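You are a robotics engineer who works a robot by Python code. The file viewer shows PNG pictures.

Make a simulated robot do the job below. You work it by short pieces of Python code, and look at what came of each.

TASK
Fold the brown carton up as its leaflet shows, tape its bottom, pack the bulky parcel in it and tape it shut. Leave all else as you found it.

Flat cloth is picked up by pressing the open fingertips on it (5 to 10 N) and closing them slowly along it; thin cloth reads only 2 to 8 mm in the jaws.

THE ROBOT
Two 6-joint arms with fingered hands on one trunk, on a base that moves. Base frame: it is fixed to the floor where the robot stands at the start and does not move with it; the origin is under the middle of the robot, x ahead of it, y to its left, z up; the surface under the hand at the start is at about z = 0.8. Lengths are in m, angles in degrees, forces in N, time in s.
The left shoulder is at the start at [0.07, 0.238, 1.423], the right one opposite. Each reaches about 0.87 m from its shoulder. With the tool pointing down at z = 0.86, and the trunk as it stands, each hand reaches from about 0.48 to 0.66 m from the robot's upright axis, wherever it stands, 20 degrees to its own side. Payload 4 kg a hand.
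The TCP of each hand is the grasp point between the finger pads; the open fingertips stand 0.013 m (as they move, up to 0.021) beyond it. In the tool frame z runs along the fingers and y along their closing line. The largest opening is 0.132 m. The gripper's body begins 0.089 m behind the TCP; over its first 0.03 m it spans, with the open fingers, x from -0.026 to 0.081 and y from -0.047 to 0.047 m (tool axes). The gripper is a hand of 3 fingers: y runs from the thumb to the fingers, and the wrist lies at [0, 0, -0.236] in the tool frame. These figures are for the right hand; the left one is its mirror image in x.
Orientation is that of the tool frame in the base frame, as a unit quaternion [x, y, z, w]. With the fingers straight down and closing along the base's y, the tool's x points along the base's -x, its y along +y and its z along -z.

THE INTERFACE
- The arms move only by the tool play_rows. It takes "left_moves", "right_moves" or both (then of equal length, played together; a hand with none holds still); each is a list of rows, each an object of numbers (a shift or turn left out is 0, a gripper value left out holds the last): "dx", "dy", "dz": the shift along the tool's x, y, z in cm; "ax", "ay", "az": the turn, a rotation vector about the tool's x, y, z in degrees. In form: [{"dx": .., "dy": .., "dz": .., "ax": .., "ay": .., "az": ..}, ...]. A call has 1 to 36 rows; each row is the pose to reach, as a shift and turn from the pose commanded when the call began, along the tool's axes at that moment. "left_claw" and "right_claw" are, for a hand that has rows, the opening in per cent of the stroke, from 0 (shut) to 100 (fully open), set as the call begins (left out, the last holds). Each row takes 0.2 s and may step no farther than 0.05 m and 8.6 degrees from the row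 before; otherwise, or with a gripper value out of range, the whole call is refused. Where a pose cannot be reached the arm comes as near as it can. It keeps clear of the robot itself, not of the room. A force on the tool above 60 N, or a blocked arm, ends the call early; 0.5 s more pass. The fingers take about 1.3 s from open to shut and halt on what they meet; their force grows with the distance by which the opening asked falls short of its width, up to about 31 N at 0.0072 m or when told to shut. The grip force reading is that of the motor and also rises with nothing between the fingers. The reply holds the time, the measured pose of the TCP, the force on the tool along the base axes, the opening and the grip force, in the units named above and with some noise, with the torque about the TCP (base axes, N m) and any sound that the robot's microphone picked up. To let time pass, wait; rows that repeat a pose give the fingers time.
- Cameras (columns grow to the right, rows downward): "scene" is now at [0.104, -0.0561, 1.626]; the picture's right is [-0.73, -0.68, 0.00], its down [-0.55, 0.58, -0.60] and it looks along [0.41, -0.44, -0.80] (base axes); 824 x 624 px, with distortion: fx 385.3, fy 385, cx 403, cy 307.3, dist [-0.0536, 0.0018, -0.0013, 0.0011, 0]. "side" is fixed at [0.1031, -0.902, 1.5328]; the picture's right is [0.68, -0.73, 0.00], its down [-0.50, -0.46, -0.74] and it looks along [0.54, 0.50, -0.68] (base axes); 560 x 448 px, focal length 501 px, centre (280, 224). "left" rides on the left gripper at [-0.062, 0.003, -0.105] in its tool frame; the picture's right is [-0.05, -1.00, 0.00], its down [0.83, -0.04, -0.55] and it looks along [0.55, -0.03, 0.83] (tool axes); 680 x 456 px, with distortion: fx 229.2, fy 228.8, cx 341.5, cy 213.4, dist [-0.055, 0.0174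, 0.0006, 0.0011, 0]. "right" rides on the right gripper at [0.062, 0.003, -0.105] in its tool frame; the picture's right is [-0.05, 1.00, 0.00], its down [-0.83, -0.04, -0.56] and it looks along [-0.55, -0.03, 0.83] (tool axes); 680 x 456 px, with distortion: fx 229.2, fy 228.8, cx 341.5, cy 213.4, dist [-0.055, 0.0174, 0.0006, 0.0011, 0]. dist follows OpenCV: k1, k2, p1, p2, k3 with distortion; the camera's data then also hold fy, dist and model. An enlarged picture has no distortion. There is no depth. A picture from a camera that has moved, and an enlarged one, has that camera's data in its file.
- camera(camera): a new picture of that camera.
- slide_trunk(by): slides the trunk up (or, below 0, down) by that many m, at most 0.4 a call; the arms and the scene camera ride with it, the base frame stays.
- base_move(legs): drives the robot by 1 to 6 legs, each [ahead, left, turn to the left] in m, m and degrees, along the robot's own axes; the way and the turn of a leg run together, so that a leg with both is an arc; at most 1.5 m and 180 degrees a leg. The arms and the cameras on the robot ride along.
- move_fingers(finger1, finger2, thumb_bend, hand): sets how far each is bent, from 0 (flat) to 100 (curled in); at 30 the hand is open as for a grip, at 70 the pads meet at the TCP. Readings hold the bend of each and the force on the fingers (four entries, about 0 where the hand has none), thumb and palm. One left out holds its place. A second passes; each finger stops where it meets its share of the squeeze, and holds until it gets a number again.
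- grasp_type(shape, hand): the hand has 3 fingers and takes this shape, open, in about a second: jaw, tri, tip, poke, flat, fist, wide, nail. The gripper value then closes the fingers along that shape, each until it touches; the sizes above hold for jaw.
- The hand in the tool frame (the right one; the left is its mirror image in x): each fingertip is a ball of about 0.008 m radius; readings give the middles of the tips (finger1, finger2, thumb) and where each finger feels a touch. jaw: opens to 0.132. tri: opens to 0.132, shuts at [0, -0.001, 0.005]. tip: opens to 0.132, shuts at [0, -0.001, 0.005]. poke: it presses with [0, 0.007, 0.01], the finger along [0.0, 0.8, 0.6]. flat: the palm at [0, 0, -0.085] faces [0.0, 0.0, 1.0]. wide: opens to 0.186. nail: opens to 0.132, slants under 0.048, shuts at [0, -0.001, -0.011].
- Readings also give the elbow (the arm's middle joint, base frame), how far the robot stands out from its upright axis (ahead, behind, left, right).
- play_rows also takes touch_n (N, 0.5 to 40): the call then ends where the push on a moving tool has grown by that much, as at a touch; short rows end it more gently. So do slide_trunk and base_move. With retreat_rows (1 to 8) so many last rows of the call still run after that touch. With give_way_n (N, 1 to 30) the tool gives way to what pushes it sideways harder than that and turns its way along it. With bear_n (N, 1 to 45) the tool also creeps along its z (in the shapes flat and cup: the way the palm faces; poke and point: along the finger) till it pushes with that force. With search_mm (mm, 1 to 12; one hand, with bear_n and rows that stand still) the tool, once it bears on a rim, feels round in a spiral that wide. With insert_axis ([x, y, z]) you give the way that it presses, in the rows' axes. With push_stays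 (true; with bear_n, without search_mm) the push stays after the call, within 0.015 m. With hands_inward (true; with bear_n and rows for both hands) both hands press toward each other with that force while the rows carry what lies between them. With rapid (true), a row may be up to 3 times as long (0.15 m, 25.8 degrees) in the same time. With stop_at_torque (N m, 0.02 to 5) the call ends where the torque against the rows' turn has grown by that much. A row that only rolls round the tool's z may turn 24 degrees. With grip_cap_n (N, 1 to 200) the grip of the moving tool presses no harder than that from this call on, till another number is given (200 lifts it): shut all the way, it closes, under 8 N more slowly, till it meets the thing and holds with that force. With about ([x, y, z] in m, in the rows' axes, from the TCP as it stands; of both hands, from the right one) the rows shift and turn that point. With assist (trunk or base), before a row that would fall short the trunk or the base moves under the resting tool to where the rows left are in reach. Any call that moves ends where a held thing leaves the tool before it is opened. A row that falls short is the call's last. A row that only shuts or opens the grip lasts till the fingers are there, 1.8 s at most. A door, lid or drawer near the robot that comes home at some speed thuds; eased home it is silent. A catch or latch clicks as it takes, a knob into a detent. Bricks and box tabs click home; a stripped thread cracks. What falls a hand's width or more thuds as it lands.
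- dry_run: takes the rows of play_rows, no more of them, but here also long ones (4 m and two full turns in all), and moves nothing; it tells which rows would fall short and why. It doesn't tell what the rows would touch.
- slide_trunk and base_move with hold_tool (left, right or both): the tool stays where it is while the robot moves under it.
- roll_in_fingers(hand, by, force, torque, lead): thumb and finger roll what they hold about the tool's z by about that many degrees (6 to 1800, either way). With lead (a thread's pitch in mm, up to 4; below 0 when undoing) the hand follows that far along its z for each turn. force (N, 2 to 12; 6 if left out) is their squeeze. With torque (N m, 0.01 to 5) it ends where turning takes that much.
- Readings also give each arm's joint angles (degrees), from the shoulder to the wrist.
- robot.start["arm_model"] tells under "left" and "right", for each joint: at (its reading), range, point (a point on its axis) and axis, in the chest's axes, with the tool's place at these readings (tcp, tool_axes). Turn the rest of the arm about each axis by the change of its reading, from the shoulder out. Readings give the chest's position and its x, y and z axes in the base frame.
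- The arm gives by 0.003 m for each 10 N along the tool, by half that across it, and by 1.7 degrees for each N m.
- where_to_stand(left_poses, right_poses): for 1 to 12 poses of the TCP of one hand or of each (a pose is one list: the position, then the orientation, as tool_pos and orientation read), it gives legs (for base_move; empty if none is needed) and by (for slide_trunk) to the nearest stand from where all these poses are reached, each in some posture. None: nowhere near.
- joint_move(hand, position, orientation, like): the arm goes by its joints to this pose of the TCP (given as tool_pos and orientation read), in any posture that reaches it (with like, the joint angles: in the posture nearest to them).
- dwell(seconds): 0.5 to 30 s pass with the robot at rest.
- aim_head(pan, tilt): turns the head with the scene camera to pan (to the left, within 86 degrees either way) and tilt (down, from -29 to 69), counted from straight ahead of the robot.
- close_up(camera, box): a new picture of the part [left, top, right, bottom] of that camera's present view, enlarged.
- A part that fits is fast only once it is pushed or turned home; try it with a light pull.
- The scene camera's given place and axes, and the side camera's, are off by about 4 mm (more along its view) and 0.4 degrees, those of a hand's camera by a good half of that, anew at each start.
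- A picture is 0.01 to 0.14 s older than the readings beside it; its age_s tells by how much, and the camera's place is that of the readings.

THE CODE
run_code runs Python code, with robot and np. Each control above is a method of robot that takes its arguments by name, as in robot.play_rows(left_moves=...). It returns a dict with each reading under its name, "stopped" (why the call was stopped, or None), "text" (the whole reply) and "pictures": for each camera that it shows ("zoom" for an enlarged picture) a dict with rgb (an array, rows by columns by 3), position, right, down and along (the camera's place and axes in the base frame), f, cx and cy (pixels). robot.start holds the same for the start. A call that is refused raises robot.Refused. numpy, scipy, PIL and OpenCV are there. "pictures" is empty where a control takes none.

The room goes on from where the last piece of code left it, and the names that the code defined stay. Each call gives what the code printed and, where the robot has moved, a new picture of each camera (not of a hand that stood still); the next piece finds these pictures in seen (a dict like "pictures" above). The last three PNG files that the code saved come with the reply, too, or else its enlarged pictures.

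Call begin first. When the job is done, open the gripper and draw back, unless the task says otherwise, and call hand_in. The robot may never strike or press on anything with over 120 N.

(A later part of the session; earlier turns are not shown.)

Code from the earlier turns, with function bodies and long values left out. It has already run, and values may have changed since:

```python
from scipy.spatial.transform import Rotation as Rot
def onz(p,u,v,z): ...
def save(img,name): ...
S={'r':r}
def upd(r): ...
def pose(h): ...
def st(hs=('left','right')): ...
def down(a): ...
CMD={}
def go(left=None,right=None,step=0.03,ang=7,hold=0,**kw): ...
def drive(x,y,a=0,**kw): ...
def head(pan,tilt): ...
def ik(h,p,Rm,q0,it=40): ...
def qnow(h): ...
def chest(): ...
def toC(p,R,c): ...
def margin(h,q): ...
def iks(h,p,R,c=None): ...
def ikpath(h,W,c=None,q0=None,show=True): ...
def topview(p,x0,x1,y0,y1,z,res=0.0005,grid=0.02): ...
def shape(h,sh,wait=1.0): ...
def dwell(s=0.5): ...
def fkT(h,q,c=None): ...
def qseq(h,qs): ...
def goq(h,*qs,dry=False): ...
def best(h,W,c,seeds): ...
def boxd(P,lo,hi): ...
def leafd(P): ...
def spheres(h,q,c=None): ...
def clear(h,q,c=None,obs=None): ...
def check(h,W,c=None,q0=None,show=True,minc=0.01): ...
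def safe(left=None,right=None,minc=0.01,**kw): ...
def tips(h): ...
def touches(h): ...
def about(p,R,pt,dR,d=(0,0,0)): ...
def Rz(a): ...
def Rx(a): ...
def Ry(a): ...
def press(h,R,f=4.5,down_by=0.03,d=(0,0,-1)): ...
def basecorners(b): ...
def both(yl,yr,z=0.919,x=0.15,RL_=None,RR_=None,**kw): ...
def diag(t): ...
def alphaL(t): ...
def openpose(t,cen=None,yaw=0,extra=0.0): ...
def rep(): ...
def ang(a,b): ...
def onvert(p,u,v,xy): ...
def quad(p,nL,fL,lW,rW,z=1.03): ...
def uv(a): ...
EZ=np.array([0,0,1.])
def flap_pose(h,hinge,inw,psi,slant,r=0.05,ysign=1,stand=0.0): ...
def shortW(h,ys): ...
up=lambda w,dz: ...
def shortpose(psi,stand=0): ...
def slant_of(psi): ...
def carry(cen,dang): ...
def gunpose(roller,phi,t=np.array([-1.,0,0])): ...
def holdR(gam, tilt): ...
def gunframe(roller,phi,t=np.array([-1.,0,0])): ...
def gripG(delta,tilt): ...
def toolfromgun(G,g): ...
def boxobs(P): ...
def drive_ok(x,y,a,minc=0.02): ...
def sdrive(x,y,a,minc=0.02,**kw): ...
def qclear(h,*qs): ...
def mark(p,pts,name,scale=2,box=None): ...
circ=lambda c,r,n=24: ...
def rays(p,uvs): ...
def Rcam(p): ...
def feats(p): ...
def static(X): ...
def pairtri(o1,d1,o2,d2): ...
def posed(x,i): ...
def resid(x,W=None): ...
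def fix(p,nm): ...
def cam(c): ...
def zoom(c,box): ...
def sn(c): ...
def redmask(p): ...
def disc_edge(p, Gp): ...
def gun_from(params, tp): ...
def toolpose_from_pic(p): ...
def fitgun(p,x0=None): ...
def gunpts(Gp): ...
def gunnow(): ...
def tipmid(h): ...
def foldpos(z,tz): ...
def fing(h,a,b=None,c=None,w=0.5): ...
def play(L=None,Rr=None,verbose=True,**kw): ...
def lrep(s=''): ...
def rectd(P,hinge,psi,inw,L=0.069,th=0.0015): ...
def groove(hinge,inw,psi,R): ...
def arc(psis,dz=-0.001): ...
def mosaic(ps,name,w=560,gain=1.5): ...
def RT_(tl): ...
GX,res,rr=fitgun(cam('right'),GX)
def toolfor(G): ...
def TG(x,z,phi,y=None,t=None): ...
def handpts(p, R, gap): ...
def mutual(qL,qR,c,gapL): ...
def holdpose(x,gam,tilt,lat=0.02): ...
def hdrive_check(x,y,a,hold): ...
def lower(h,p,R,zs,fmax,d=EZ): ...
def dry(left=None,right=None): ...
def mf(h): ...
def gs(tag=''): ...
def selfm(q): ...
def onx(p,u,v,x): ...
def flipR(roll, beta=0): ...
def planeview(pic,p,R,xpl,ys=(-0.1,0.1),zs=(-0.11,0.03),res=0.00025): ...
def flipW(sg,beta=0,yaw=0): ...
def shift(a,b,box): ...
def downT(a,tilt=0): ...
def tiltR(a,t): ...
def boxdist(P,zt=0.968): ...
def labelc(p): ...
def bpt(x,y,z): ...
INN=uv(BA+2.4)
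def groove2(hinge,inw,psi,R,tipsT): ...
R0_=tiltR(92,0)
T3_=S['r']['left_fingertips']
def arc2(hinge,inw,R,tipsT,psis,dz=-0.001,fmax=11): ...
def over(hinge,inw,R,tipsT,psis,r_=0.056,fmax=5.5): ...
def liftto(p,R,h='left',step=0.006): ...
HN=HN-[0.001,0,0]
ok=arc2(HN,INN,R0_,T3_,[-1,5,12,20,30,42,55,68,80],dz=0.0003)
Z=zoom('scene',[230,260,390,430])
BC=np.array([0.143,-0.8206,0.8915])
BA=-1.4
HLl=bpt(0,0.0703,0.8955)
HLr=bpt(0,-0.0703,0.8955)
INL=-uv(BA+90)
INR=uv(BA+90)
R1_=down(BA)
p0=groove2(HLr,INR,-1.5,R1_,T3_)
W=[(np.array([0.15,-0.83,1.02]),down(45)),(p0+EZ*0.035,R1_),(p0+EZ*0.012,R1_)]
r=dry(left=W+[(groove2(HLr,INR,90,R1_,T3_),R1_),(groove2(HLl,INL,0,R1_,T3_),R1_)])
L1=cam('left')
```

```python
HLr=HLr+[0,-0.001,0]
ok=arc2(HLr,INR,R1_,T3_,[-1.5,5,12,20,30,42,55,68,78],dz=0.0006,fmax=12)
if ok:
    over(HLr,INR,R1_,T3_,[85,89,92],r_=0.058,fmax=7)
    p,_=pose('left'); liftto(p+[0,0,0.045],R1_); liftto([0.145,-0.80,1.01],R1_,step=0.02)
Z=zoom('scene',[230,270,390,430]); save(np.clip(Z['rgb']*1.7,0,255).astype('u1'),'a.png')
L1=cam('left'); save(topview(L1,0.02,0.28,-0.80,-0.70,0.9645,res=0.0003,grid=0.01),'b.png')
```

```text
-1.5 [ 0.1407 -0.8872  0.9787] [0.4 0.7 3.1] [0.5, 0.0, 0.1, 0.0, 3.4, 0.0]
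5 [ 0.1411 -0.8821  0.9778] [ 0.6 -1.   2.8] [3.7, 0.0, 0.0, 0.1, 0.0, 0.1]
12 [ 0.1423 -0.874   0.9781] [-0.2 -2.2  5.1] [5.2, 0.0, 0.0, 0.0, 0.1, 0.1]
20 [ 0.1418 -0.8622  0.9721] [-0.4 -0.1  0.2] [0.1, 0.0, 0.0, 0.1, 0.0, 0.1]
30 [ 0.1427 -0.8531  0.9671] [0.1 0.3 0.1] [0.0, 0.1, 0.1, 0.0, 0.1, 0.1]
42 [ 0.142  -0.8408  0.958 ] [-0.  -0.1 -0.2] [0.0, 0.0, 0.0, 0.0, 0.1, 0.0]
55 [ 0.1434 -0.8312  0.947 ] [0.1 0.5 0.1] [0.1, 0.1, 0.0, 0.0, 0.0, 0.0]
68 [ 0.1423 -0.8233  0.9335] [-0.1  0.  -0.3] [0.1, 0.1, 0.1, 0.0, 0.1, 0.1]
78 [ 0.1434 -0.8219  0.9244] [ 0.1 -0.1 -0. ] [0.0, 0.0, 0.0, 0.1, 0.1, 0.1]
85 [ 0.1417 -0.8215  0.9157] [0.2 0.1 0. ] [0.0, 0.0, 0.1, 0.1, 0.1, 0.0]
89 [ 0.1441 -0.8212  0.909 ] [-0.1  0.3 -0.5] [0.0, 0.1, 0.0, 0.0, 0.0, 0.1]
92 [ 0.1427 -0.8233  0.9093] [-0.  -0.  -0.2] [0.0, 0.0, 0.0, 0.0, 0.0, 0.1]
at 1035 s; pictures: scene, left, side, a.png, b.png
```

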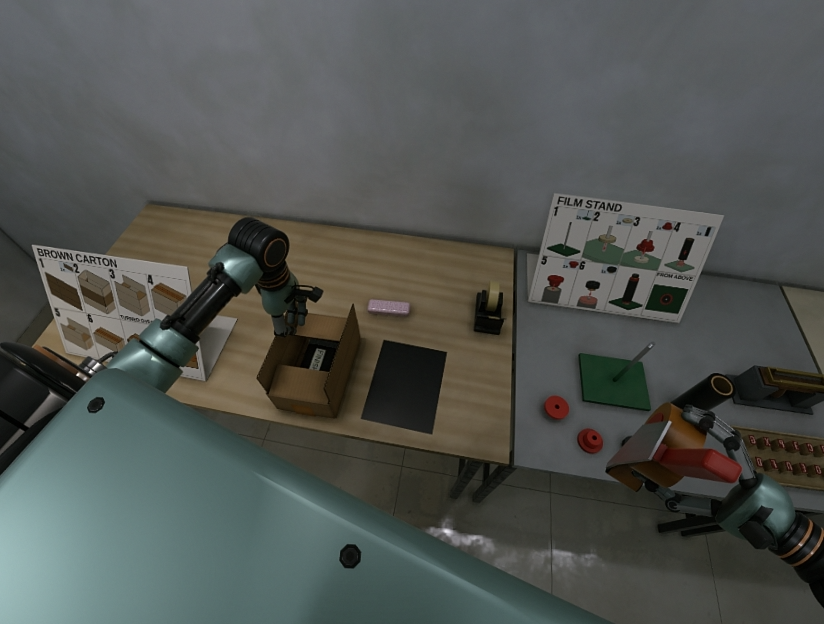

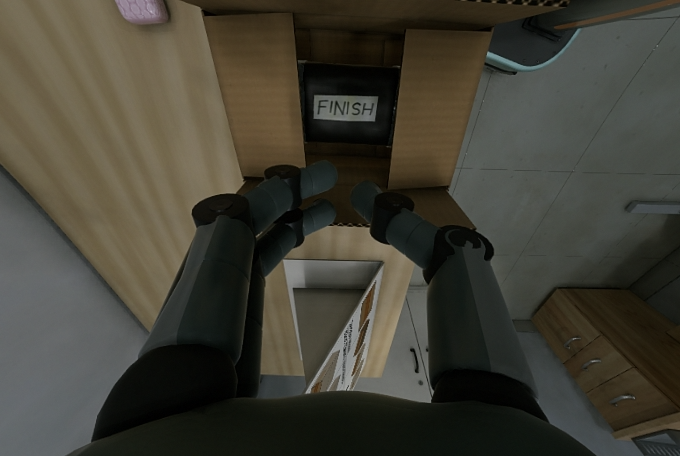

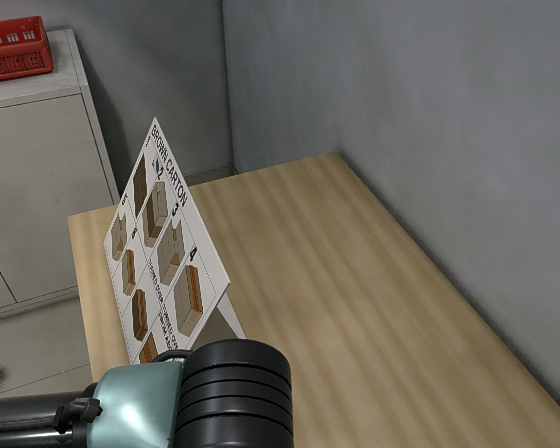

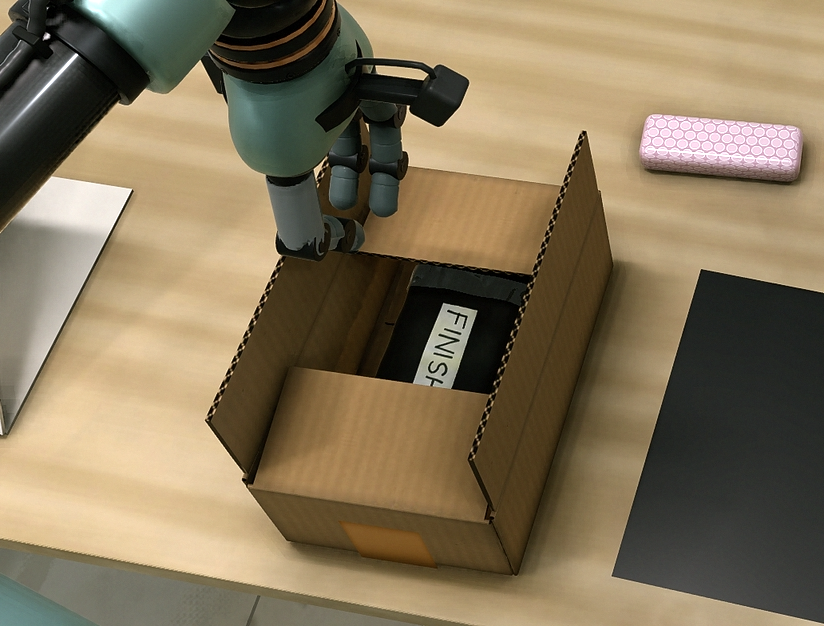

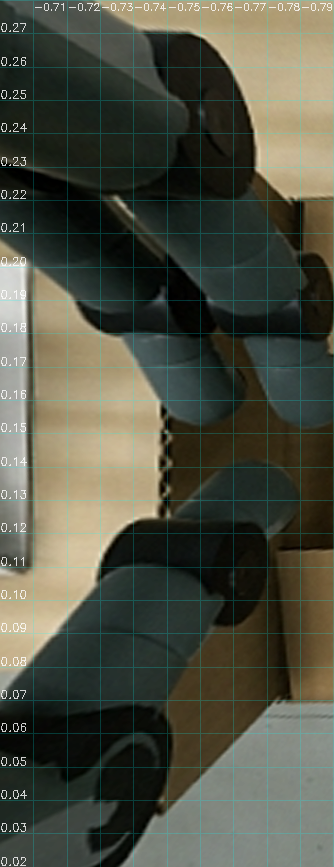

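```python
for n,(u,v) in dict(Rn=(472,459),Rf=(583,132)).items(): print(n,onz(Z,u,v,0.9645).round(4))
R2_=Rx(12)*R1_
p0=groove2(HLr,INR,-1.0,R2_,T3_)
W=[(p0+EZ*0.03,R2_),(p0+EZ*0.008,R2_)]
r=dry(left=W+[(groove2(HLr,INR,90,R2_,T3_),R2_)]); assert 'every row' in r['text']
safe(left=W,step=0.02,hold=2,verbose=False)
def arc2(hinge,inw,R,tipsT,psis,dz=-0.001,fmax=11,fmin=1.0):
    for ps in psis:
        p=groove2(hinge,inw,ps,R,tipsT)+EZ*dz
        for k in range(4):
            r=go(left=(p,R),step=0.003,hold=2,verbose=False)
            if not(r['stopped'] and 'held thing' in r['stopped']): break
        print(ps,pose('left')[0].round(4),mf('left').round(1),S['r']['left_finger forces'])
        f=np.linalg.norm(mf('left'))
        if r['stopped'] or f>fmax or (f<fmin and ps>6): return False
    return True
ok=arc2(HLr,INR,R2_,T3_,[-1,4,9,14,20,27,35,45,56,68],dz=-0.0015,fmax=14)
Z=zoom('scene',[230,270,390,430]); save(np.clip(Z['rgb']*1.7,0,255).astype('u1'),'a.png')
```

```text
Rn [ 0.0367 -0.8895  0.9645]
Rf [ 0.2481 -0.8944  0.9645]
DRY: every row is in reach
left fingertips at the last pose, as now bent (base frame): [[0.186, -0.82, 0.905], [0.196, -0.799, 0.91], [0.17, -0.799, 0.908]]
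    l [ 0.141 -0.89   1.007] q [   7.    8.  101.   -4. -111.   11.] err 0.000 mg 4 jump 9 clear (0.24, 'leaflet')
    l [ 0.141 -0.89   0.985] q [   6.    8.   98.   -4. -107.   11.] err 0.000 mg 6 jump 2 clear (0.256, 'table')
-1 [ 0.1408 -0.8911  0.979 ] [-2.  -0.1  6.4] [0.1, 0.0, 0.0, 0.1, 7.5, 0.1]
4 [ 0.1414 -0.8864  0.9788] [-2.2 -3.1  8. ] [2.0, 0.1, 0.1, 0.0, 6.4, 0.0]
9 [ 0.1416 -0.8812  0.9784] [-1.6 -3.6  9.1] [3.3, 0.0, 0.1, 0.1, 7.6, 0.0]
14 [ 0.141  -0.8763  0.9769] [-2.3 -3.8 10.7] [2.8, 0.0, 0.0, 0.0, 9.6, 0.0]
20 [ 0.1414 -0.8697  0.9764] [-2.1 -3.9 10.6] [3.8, 0.1, 0.0, 0.1, 8.3, 0.1]
27 [ 0.1422 -0.8604  0.9724] [-2.4 -2.8 11.6] [4.7, 0.0, 0.0, 0.0, 8.7, 0.0]
35 [ 0.1416 -0.8501  0.9679] [-1.7 -0.1 10.4] [6.0, 0.1, 0.1, 0.1, 6.8, 0.0]
45 [ 0.1437 -0.8417  0.959 ] [ 1.4 -1.2  6.3] [4.9, 0.0, 0.1, 0.1, 5.5, 0.1]
56 [ 0.1433 -0.832   0.9485] [0.9 1.1 7.4] [4.3, 0.1, 0.1, 0.1, 4.9, 0.1]
68 [ 0.1449 -0.8255  0.9372] [1.3 3.5 7.1] [4.2, 0.0, 0.1, 0.0, 4.4, 0.1]
at 1051 s; pictures: scene, left, side, a.png
```

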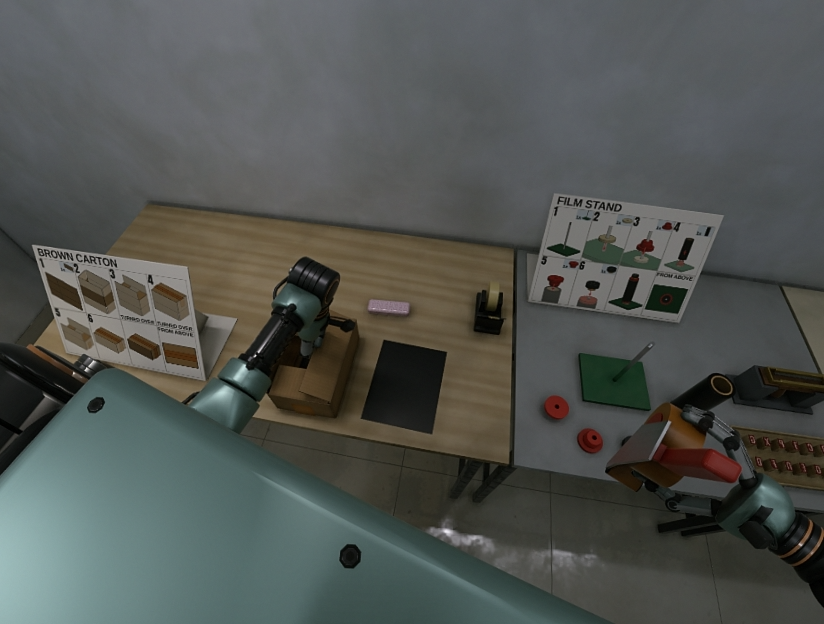

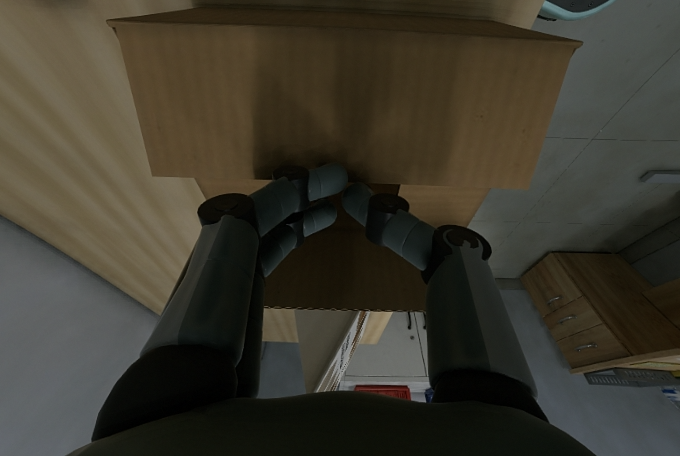

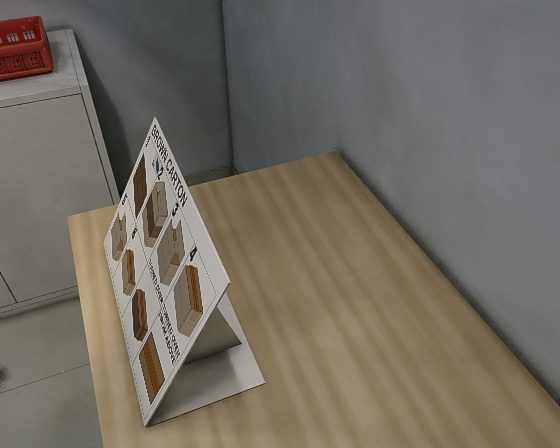

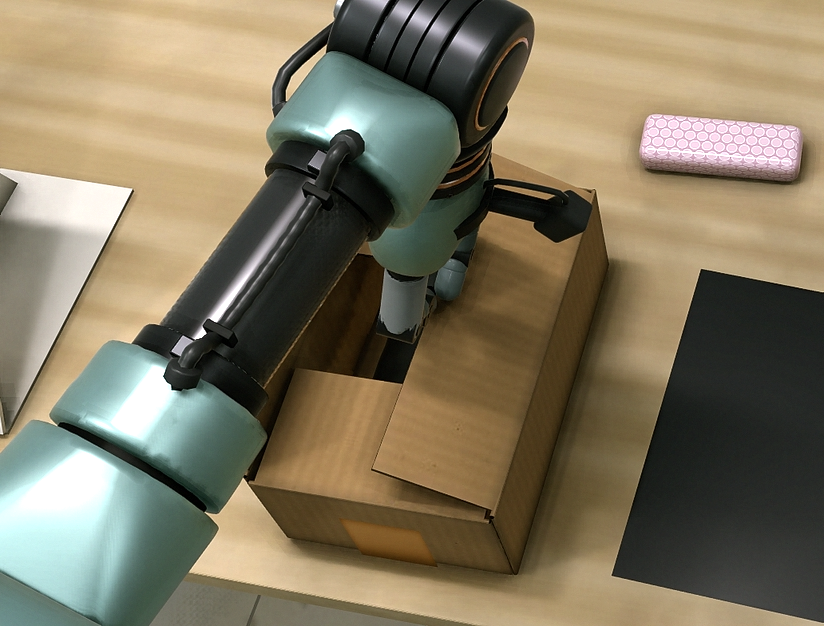

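```python
over(HLr,INR,R2_,T3_,[74,82,88,91],r_=0.062,fmax=8)
p,_=pose('left'); liftto(p+[0,0,0.04],R2_); liftto([0.145,-0.81,1.0],R1_,step=0.02)
Z=zoom('scene',[230,270,390,430]); save(np.clip(Z['rgb']*1.7,0,255).astype('u1'),'a.png')
R3_=Rx(-10)*R1_
p0=groove2(HLl,INL,-1.0,R3_,T3_)
W=[(p0+EZ*0.03,R3_),(p0+EZ*0.012,R3_)]
r=dry(left=W+[(groove2(HLl,INL,75,R3_,T3_),R3_)]); assert 'every row' in r['text']
safe(left=W,step=0.02,hold=3,verbose=False)
L1=cam('left'); save(topview(L1,0.06,0.22,-0.79,-0.71,0.9645,res=0.0002,grid=0.01),'b.png'); print(tips('left').round(4))
```

```text
74 [ 0.1434 -0.8227  0.9318] [1.  2.6 5.6] [4.2, 0.0, 0.0, 0.0, 2.8, 0.1]
82 [ 0.1423 -0.82    0.9237] [0.7 1.9 5.2] [4.3, 0.1, 0.0, 0.0, 1.5, 0.1]
88 [ 0.1443 -0.8185  0.9174] [0.3 1.6 5. ] [4.9, 0.0, 0.1, 0.0, 0.7, 0.0]
91 [ 0.1439 -0.8196  0.9129] [-0.1  0.5  4.2] [4.5, 0.1, 0.0, 0.0, 0.0, 0.0]
  STOP: stopped in row 4 (left hand): the held thing left the tool; the commanded pose is now the measured one
DRY: every row is in reach
left fingertips at the last pose, as now bent (base frame): [[0.186, -0.822, 0.923], [0.196, -0.801, 0.919], [0.17, -0.802, 0.921]]
    l [ 0.145 -0.753  1.006] q [ -7.  53.  94.  62. -83.  16.] err 0.000 mg 22 jump 9 clear (0.153, 'leaflet')
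    l [ 0.145 -0.753  0.988] q [ -6.  50.  91.  59. -82.  13.] err 0.000 mg 33 jump 3 clear (0.147, 'leaflet')
[[ 0.1553 -0.7669  0.985 ]
 [ 0.156  -0.7428  0.9819]
 [ 0.1324 -0.7545  0.983 ]]
at 1061 s; pictures: scene, left, side, a.png, b.png
```

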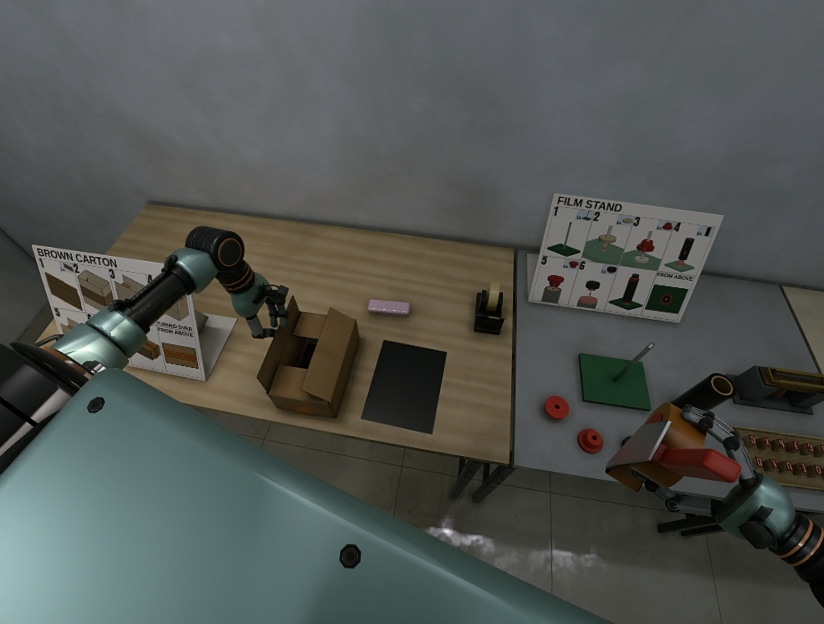

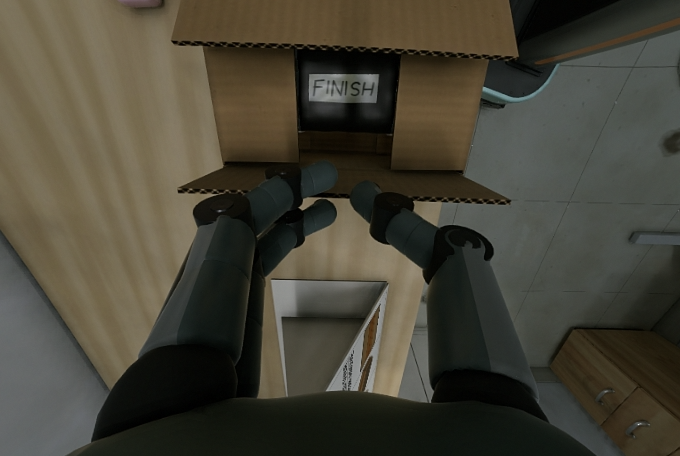

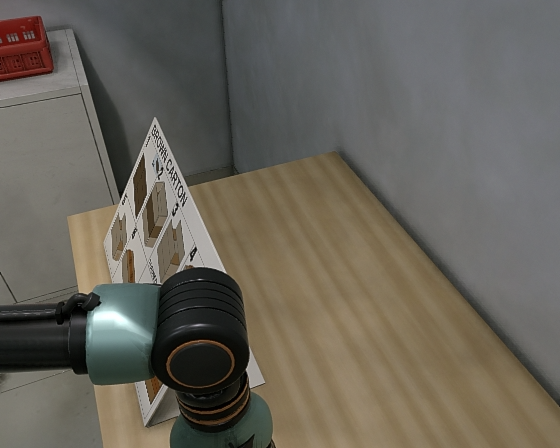

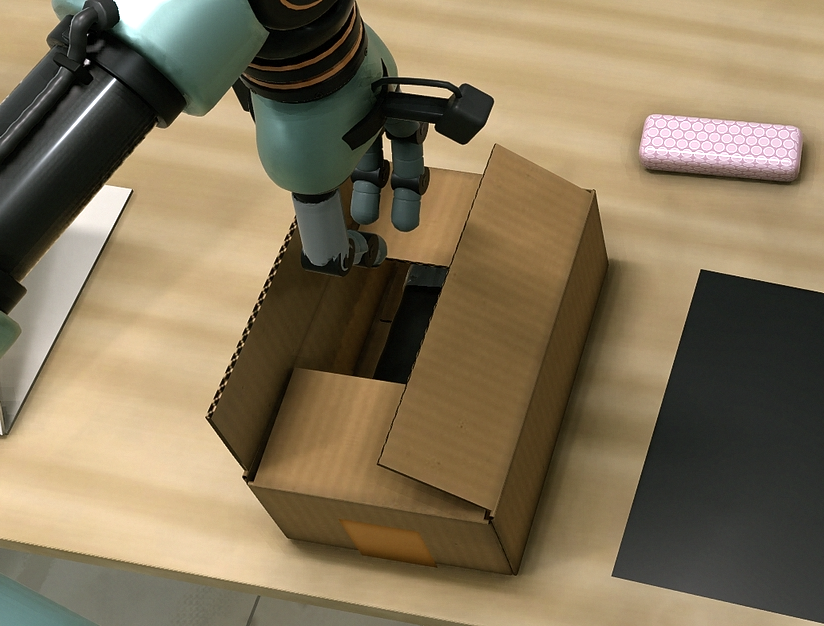

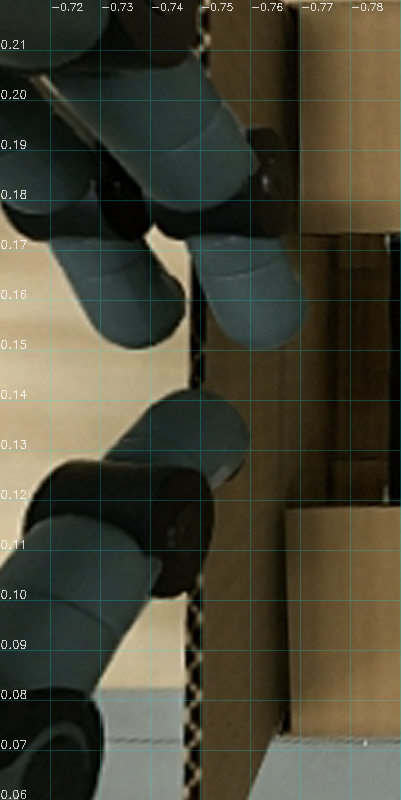

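```python
ok=arc2(HLl,INL,R3_,T3_,[-1,4,9,14,20,27,35,44,52],dz=-0.001,fmax=14)
if ok:
    over(HLl,INL,R3_,T3_,[56],r_=0.057,fmax=9)
    over(HLl,INL,R3_,T3_,[62],r_=0.050,fmax=9)
    over(HLl,INL,R3_,T3_,[70,78,85],r_=0.046,fmax=9)
    p,_=pose('left'); liftto(p+[0,0.008,0.04],R3_); liftto([0.145,-0.76,1.0],R1_,step=0.02)
Z=zoom('scene',[230,270,390,430]); save(np.clip(Z['rgb']*1.7,0,255).astype('u1'),'a.png')
```

```text
-1 [ 0.147  -0.7543  0.9783] [1.7 0.7 7.7] [0.0, 7.6, 0.1, 0.0, 0.0, 0.0]
4 [ 0.1464 -0.7591  0.9783] [0.9 0.9 9.2] [0.1, 9.1, 0.1, 0.1, 0.0, 0.1]
9 [ 0.1448 -0.7651  0.978 ] [-0.5  1.7 10.2] [0.0, 10.4, 0.0, 0.0, 0.0, 0.1]
14 [ 0.1455 -0.7692  0.9781] [-1.1  1.8 11.4] [0.0, 10.7, 0.0, 0.1, 0.1, 0.0]
20 [ 0.1446 -0.7778  0.9757] [-1.6  1.5 10.6] [0.0, 11.5, 0.0, 0.0, 0.0, 0.0]
27 [ 0.1439 -0.788   0.9722] [-1.8  0.1 12. ] [0.0, 10.8, 0.0, 0.1, 0.1, 0.0]
35 [ 0.1442 -0.7945  0.9671] [-2.1 -0.6 10.1] [0.0, 9.5, 0.1, 0.0, 0.0, 0.0]
44 [ 0.1445 -0.804   0.959 ] [-1.9 -1.4  8. ] [0.0, 7.2, 0.1, 0.1, 0.0, 0.1]
52 [ 0.1448 -0.8104  0.953 ] [-1.2 -1.   6.2] [0.0, 6.1, 0.0, 0.0, 0.0, 0.1]
56 [ 0.1438 -0.8064  0.9444] [-0.7 -3.6  7.1] [0.0, 3.7, 0.0, 0.1, 5.4, 0.0]
62 [ 0.1448 -0.8036  0.9377] [-1.5 -2.8  7.4] [1.4, 3.7, 0.0, 0.1, 4.9, 0.0]
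70 [ 0.1462 -0.8047  0.9294] [-0.8 -2.7  5.9] [0.4, 5.1, 0.1, 0.0, 3.2, 0.0]
78 [ 0.1451 -0.8057  0.9233] [ 0.6 -0.5  5.7] [1.5, 4.3, 0.0, 0.0, 1.1, 0.0]
85 [ 0.1449 -0.807   0.9175] [0.4 1.  4.8] [0.8, 4.5, 0.0, 0.1, 0.0, 0.0]
at 1082 s; pictures: scene, left, side, a.png
```

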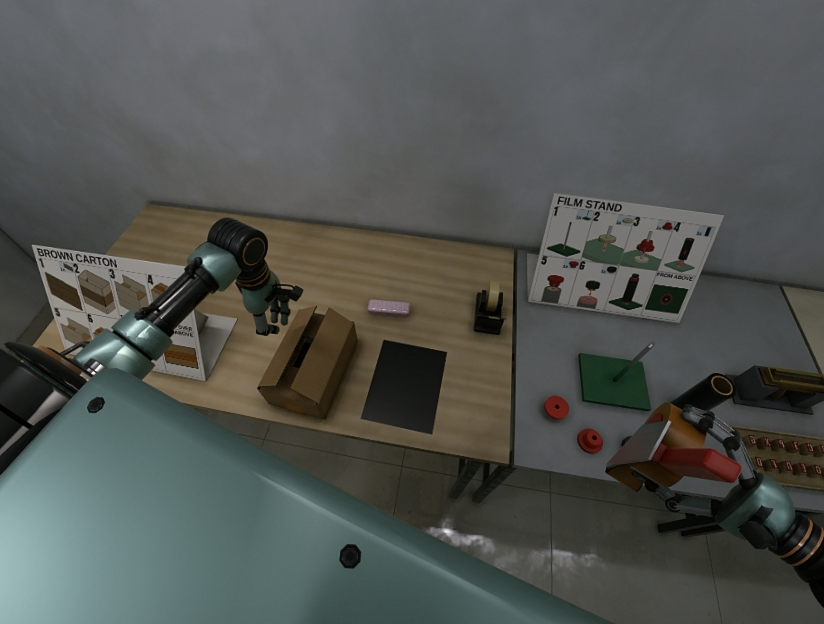

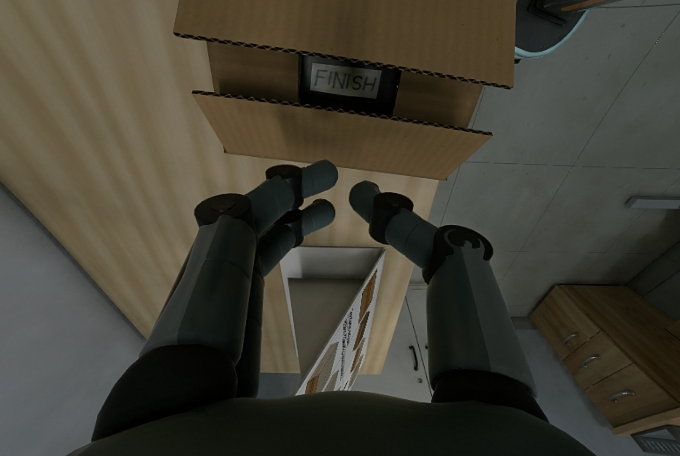

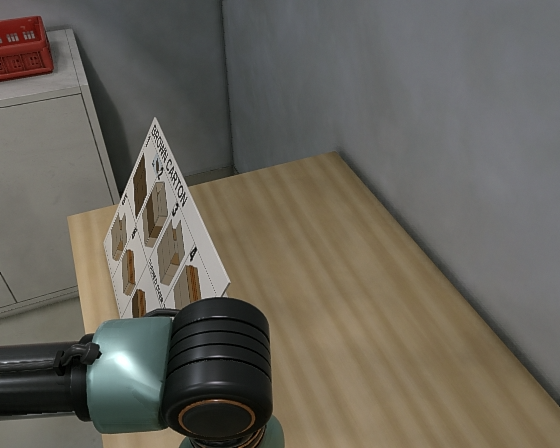

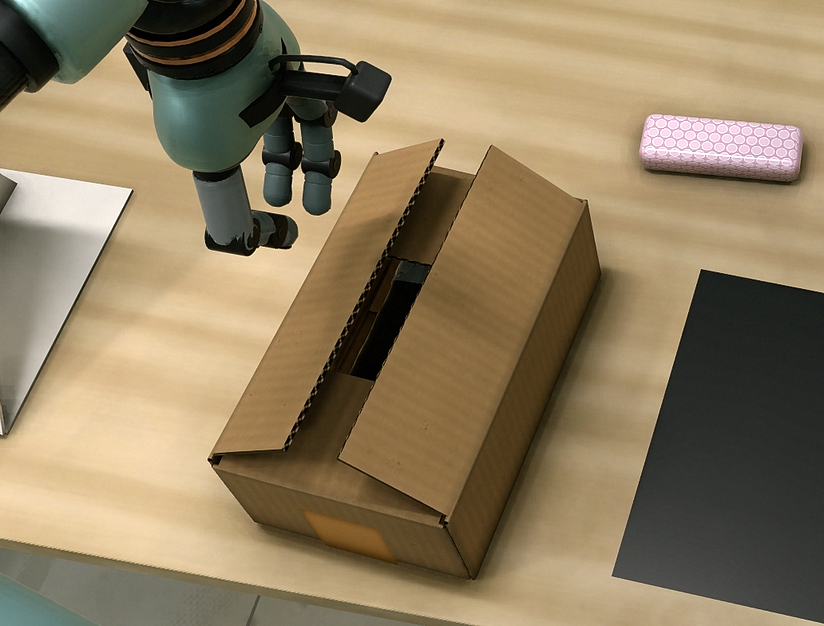

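```python
def measure(Z,px,z=0.896):
    global BC,BA
    C={n:onz(Z,u,v,z) for n,(u,v) in px.items()}
    for n in C: print(n,C[n].round(4))
    c=np.mean(list(C.values()),0); d=C['fl']+C['fr']-C['nl']-C['nr']; e=C['nl']+C['fl']-C['nr']-C['fr']
    BC=c; BA=np.degrees(np.arctan2(d[1],d[0])); sk=np.degrees(np.arctan2(e[1],e[0]))-90
    print('centre',c.round(4),'angle %.1f end-wall normal %.1f'%(BA,sk),'size',np.linalg.norm(d)/2,np.linalg.norm(e)/2); return sk
SK=measure(Z,dict(nl=(209,461),nr=(447,525),fr=(586,201),fl=(375,153)))
Rq=down(90+BA)
W=[(bpt(0,0.02,0.99),down(45+BA)),(bpt(0,0,0.96),Rq)]
r=dry(left=W+[(bpt(0,0,0.90),Rq)]); assert 'every row' in r['text']
safe(left=W,left_claw=31,hold=3,verbose=False); print(tips('left').round(4))
lower('left',bpt(0,0,0),Rq,[0.945,0.937,0.929,0.922,0.917,0.913,0.9105,0.9085,0.907,0.9055,0.904],15)
print(tips('left').round(4))
Z=zoom('scene',[230,270,390,430]); save(np.clip(Z['rgb']*1.7,0,255).astype('u1'),'a.png')
```

```text
nl [ 0.036  -0.7239  0.896 ]
nr [ 0.0233 -0.8674  0.896 ]
fr [ 0.2428 -0.8903  0.896 ]
fl [ 0.255  -0.7467  0.896 ]
centre [ 0.1393 -0.8071  0.896 ] angle -6.0 end-wall normal -4.9 size 0.22047508529692011 0.1440417666358792
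DRY: every row is in reach
left fingertips at the last pose, as now bent (base frame): [[0.197, -0.789, 0.893], [0.177, -0.776, 0.894], [0.175, -0.803, 0.895]]
    l [ 0.141 -0.787  0.99 ] q [ -2.  38.  98.  38. -94.  59.] err 0.000 mg 21 jump 5 clear (0.183, 'leaflet')
    l [ 0.139 -0.807  0.96 ] q [ -1.  31.  95.  31. -93. 101.] err 0.000 mg 21 jump 5 clear (0.216, 'leaflet')
[[ 0.1531 -0.78    0.9548]
 [ 0.1282 -0.7783  0.9544]
 [ 0.1343 -0.8363  0.9559]]
0.945 [ 0.1387 -0.8073  0.9453] [ 0.  -0.  -0.3] [0.0, 0.0, 0.0, 0.1, 0.1, 0.0]
0.937 [ 0.1396 -0.8066  0.9379] [-0.   0.2  2.7] [0.0, 1.6, 0.0, 0.1, 0.5, 0.1]
0.929 [ 0.1393 -0.8071  0.9295] [0.1 0.6 3.9] [0.8, 1.6, 0.0, 0.0, 1.5, 0.0]
0.922 [ 0.1411 -0.8077  0.9237] [-0.7  0.1  6. ] [0.1, 3.4, 0.1, 0.0, 1.7, 0.0]
0.917 [ 0.1399 -0.8075  0.9207] [ 0.3 -0.3  8.1] [0.7, 3.2, 0.1, 0.0, 3.8, 0.0]
0.913 [ 0.1402 -0.8075  0.9172] [-0.4  0.3  9.9] [0.4, 4.1, 0.0, 0.0, 5.1, 0.0]
0.9105 [ 0.1404 -0.8068  0.9154] [-0.9  1.9 10.3] [1.6, 3.3, 0.1, 0.1, 5.2, 0.1]
0.9085 [ 0.1396 -0.8067  0.9134] [-1.2  2.4 10.1] [4.6, 0.1, 0.0, 0.1, 5.4, 0.1]
0.907 [ 0.1405 -0.8071  0.9113] [-1.   1.7 10.3] [4.2, 0.5, 0.0, 0.0, 5.4, 0.0]
0.9055 [ 0.141  -0.8065  0.9096] [-0.7  2.5  9.9] [1.2, 3.7, 0.0, 0.1, 5.1, 0.0]
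0.904 [ 0.1401 -0.8057  0.909 ] [-1.1  2.7 11.6] [3.9, 0.1, 0.0, 0.1, 7.3, 0.1]
[[ 0.155  -0.778   0.905 ]
 [ 0.1314 -0.7765  0.9041]
 [ 0.1367 -0.8344  0.9047]]
at 1100 s; pictures: scene, left, side, a.png
```

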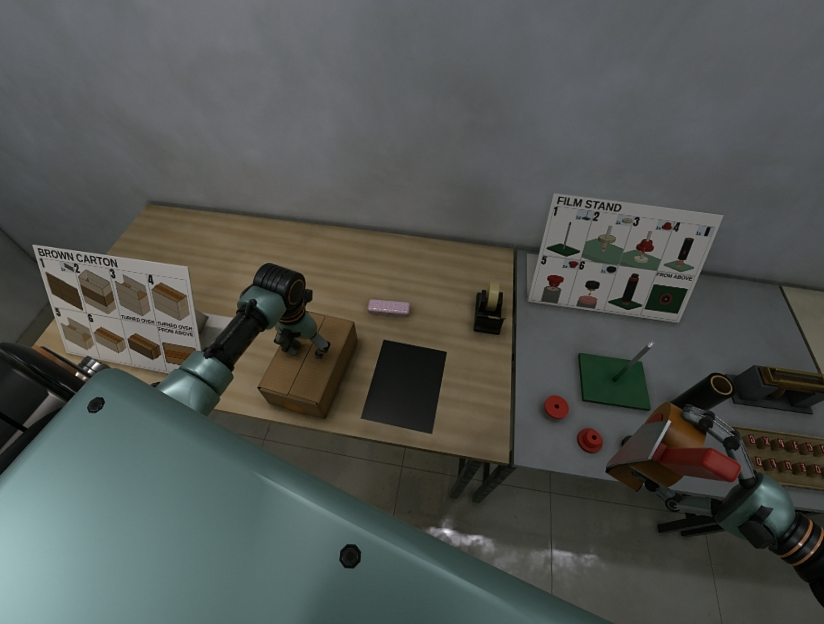

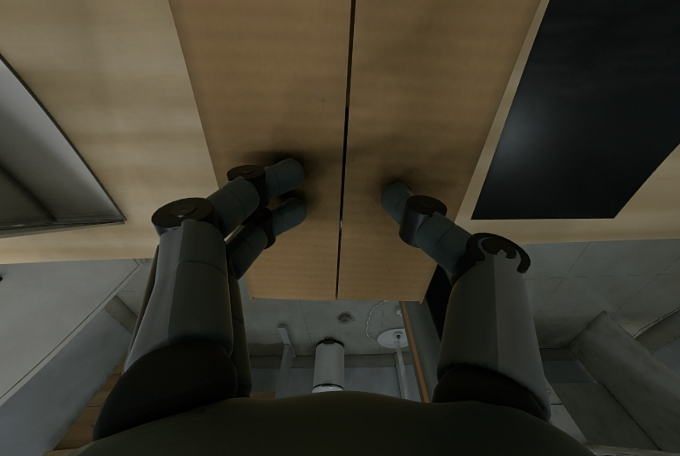

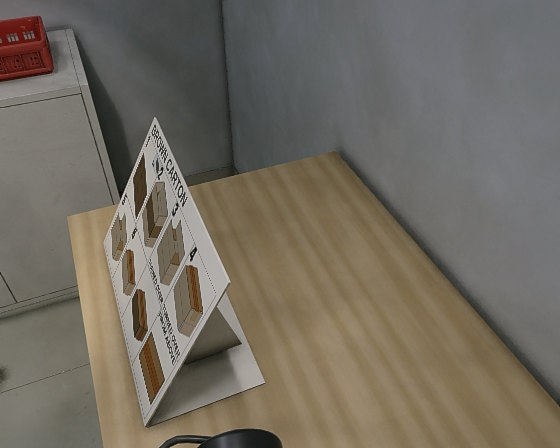

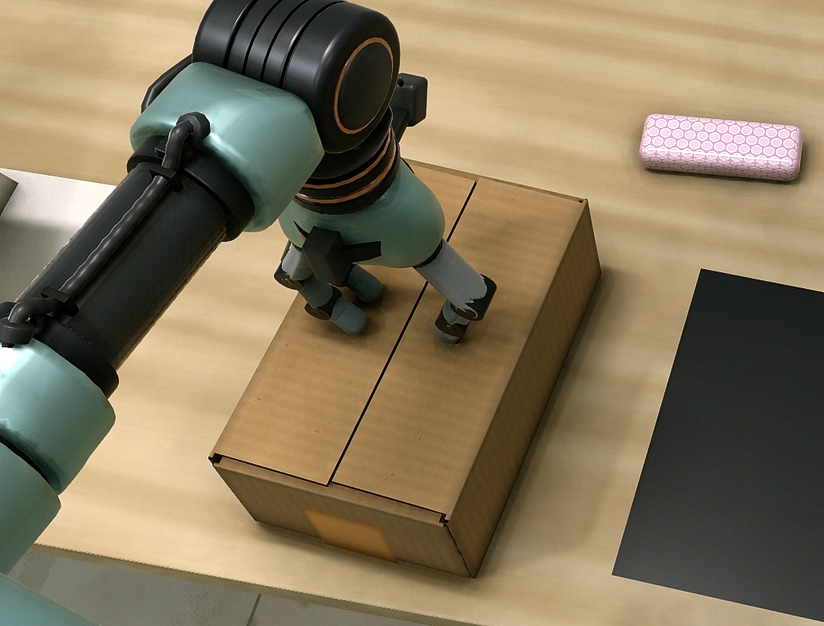

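```python
lower('left',bpt(0,0,0),Rq,[0.9025,0.901],15); print(tips('left').round(4))
print('seam',onz(Z,330,485,0.896),onz(Z,477,180,0.896))
liftto(bpt(0,0,0.95),Rq); liftto(bpt(0,0.04,1.0),down(60),step=0.02)
ZT=0.896
def TB(s,z,phi,wall=False):
    # roller at s along the seam from the carton's centre
    t=-uv(SK if wall else BA); return toolfor(gunframe(bpt(s,0,z),phi,t))
def holdB(s,gam,tilt,lat=0.018,yoff=0):
    R=Rz(BA)*holdR(gam,tilt); half=0.0426
    tp=R.apply(np.array([[0.012,half,0.005],[-0.012,half,0.005],[0,-half,0.004]]))
    f=tp[:2][np.argmin(tp[:2,2])]; th=tp[2]; d=f-th; ax=np.cross(d,EZ); ax/=np.linalg.norm(ax); dR=Rot.from_rotvec(-ax*(np.arcsin(d[2]/np.linalg.norm(d))+np.radians(1.0)))
    return bpt(s,yoff,ZT+0.008)-dR.apply((f+th)/2),dR*R
qr=qnow('right'); ql=[0,0,100,45,-85,10]
ph1=[TB(0.14,0.96,93,1),TB(0.137,0.848,93,1),TB(0.122,0.848,93,1),TB(0.112,0.906,90),TB(0.05,0.906,90),TB(0.0,0.906,84)]
ph2=[TB(0.0,0.906,84),TB(-0.07,0.906,40),TB(-0.11,0.906,26),TB(-0.122,0.835,25,1),TB(-0.122,0.835,52,1)]
r1=[];r2=[]
for x in (-0.34,-0.31,-0.28):
  for y in (-0.93,-0.90,-0.87,-0.84):
    for a in (0,5,10):
      for cz in (1.37,1.41):
        c=[x,y,cz,a]; b1=best('right',ph1,c,[qr,[25,3,60,80,-68,-32]])
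        if not b1: continue
        for tilt in (50,57):
            p,R=holdB(-0.034,25,tilt); bl=best('left',[(p+EZ*0.04,R),(p,R)],c,[ql])
            if bl: r1.append((c,tilt,b1[0],min(q[2] for q in b1[1]),min(selfm(q) for q in b1[1]),bl[0],min(selfm(q) for q in bl[1]),min(clear('left',q,c)[0] for q in bl[1]),min(clear('right',q,c)[0] for q in b1[1])))
[print(r[:2],np.round(r[2:],3)) for r in sorted(r1,key=lambda r:min(r[2],r[3]-25,r[4]+3,r[5],r[6]+3,r[7]*250),reverse=True)[:8]];
```

```text
0.9025 [ 0.14   -0.8061  0.9089] [-1.8  2.5 14.4] [7.0, 0.9, 0.0, 0.0, 7.6, 0.1]
  !! off left 0.0081 0.4
0.901 [ 0.1401 -0.8057  0.909 ] [-1.3  2.3 17.5] [6.5, 3.5, 0.1, 0.0, 7.5, 0.0]
[[ 0.155  -0.778   0.9052]
 [ 0.1314 -0.7765  0.9042]
 [ 0.1368 -0.8344  0.9045]]
seam [ 0.0333 -0.7961  0.896 ] [ 0.2457 -0.8177  0.896 ]
([-0.31, -0.9, 1.37, 10], 57) [16.847 47.669  1.727 17.909  2.714  0.113  0.113]
([-0.34, -0.9, 1.37, 10], 57) [18.415 29.692  3.867 17.413  2.393  0.113  0.113]
([-0.31, -0.9, 1.41, 10], 57) [17.604 29.226  2.484 18.586  3.382  0.113  0.113]
([-0.31, -0.87, 1.37, 5], 57) [16.133 38.911  1.095 18.069  2.737  0.113  0.113]
([-0.28, -0.9, 1.41, 10], 57) [16.06  46.566  0.764 19.253  3.874  0.113  0.113]
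([-0.28, -0.87, 1.41, 5], 57) [15.838 38.234  0.622 18.93   3.412  0.113  0.113]
([-0.28, -0.9, 1.37, 10], 57) [14.983 59.282 -0.314 18.627  3.255  0.113  0.113]
([-0.28, -0.87, 1.37, 5], 57) [14.795 53.107 -0.421 18.193  2.68   0.113  0.113]
at 1105 s; pictures: scene, left, side
```

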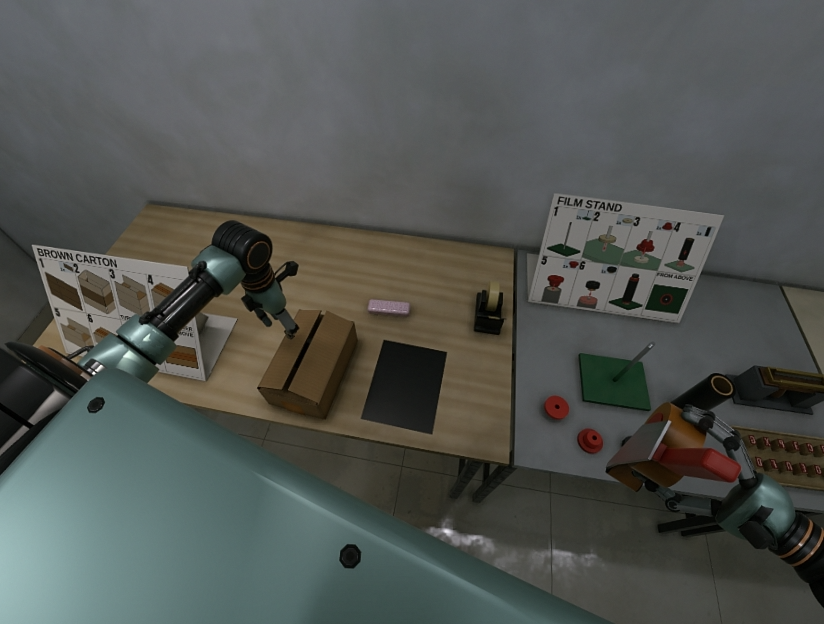

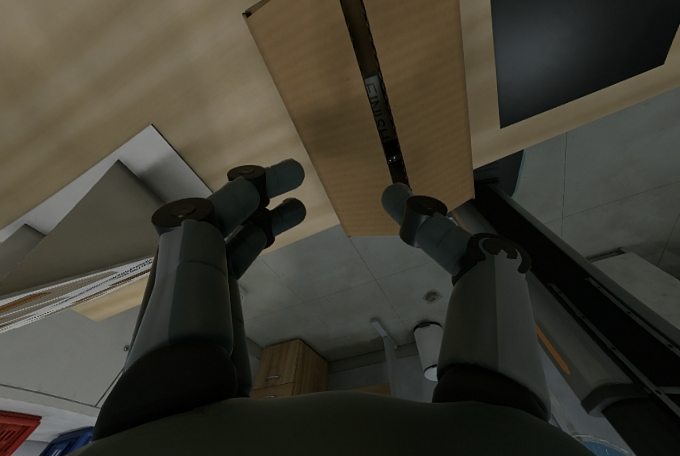

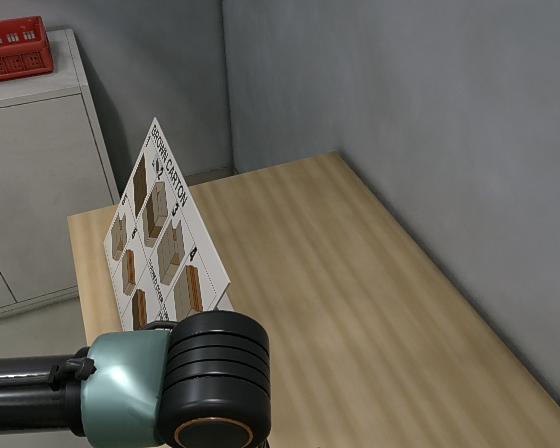

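```python
W=[(np.array([0.14,-0.745,1.02]),holdR(30,35))]
ok,qs=check('left',W); r=dry(left=W); assert ok and 'every row' in r['text']
go(left=W,hold=1,left_claw=52,verbose=False)
assert hdrive_check(-0.315,-0.90,10,['left'])
drive(-0.315,-0.90,10,hold_tool='left')
W=[(np.array([0.125,-0.72,1.07]),holdR(22,50))]
r=dry(left=W); assert 'every row' in r['text']; safe(left=W,verbose=False)
c=chest(); c[2]=1.39; cl=[clear(h,qnow(h),c) for h in ('left','right')]; print(cl); assert min(cl)[0]>0.04
upd(robot.slide_trunk(by=1.39-chest()[2])); CMD.clear(); head(0,60); st()
Z=zoom('scene',[320,260,520,440]); save(np.clip(Z['rgb']*1.7,0,255).astype('u1'),'a.png')
GX,res_,rr=fitgun(cam('right'),GX); print(GX.round(2),res_,rr)
```

```text
l [ 0.14  -0.745  1.02 ] q [-40.  80.  94. 123. -31.  14.] err 0.000 mg 26 jump 14 clear (0.142, 'leaflet')
DRY: every row is in reach
left fingertips at the last pose, as now bent (base frame): [[0.238, -0.745, 1.021], [0.236, -0.726, 1.007], [0.179, -0.741, 1.015]]
{'left': [0.141, 15.89, 0.0], 'right': [0.267, 22.9, 0.0]} {'left': [3.0, -7.0, 101.0, 26.0, -91.0, 23.0], 'right': [-27.0, 54.0, 104.0, 141.0, -52.0, -71.0]}
 L p[ 0.1407 -0.7454  1.0178] z[ 0.29 -0.49 -0.82] y[0.86 0.5  0.  ] F[ 1.2 -0.3  0. ] M[ 0.03 -0.02  0.  ] gap 0.068 g 0.0 ff [0.0, 0.1, 0.0, 0.1, 0.1, 0.0] q[2.3, -7.7, 0.0, 102.2, 25.0, -91.4, 23.2]
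 R p[ 0.127  -1.0731  1.1379] z[ 0.26  0.95 -0.17] y[ 0.58 -0.02  0.81] F[ 0.4  0.5 -4.7] M[-0.04 -0.05 -0.04] gap 0.0968 g 30.7 ff [12.6, 15.4, 0.1, 0.1, 30.6, 0.0] q[-26.9, 53.9, 0.0, 103.8, 141.2, -51.9, -71.3]
  t 1115.5 base [-0.316 -0.9   10.1  ] chest z 1.4795 stopped: None ['right_touch: [[0.0093, 0.0529, 0.005], [-0.0111, 0.0533, 0.0055], [-0.0014, -0.0515, 0.0049]]']
DRY: every row is in reach
left fingertips at the last pose, as now bent (base frame): [[0.247, -0.719, 1.077], [0.247, -0.704, 1.058], [0.162, -0.707, 1.068]]
    l [ 0.125 -0.72   1.07 ] q [  2.   8. 104.  56. -90.  21.] err 0.000 mg 19 jump 8 clear (0.13, 'leaflet')
[(0.095, 'leaflet'), (0.201, 'grey')]
 L p[ 0.1244 -0.7195  0.9822] z[ 0.29 -0.71 -0.64] y[0.93 0.38 0.  ] F[ 0.2  0.5 -0.2] M[0. 0. 0.] gap 0.068 g 0.1 ff [0.0, 0.1, 0.0, 0.0, 0.0, 0.1] q[2.3, 8.3, 0.0, 104.1, 56.5, -90.0, 21.3]
 R p[ 0.1267 -1.0737  1.051 ] z[ 0.26  0.95 -0.17] y[ 0.58 -0.02  0.81] F[ 0.5  0.3 -4.2] M[-0.02 -0.05  0.  ] gap 0.0968 g 31.3 ff [12.5, 15.5, 0.0, 0.0, 30.4, 0.0] q[-26.9, 54.0, 0.0, 103.9, 141.4, -51.8, -71.3]
  t 1119.4 base [-0.316 -0.9   10.1  ] chest z 1.3906 stopped: None ['right_touch: [[0.0094, 0.0536, 0.0051], [-0.011, 0.0532, 0.0044], [-0.001, -0.0516, 0.0045]]']
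[ 0.86 -9.27 -0.1  -4.21  1.93 -0.17] 0.40405109461573213 37.382993816198066
at 1119 s; pictures: scene, right, left, side, a.png
```

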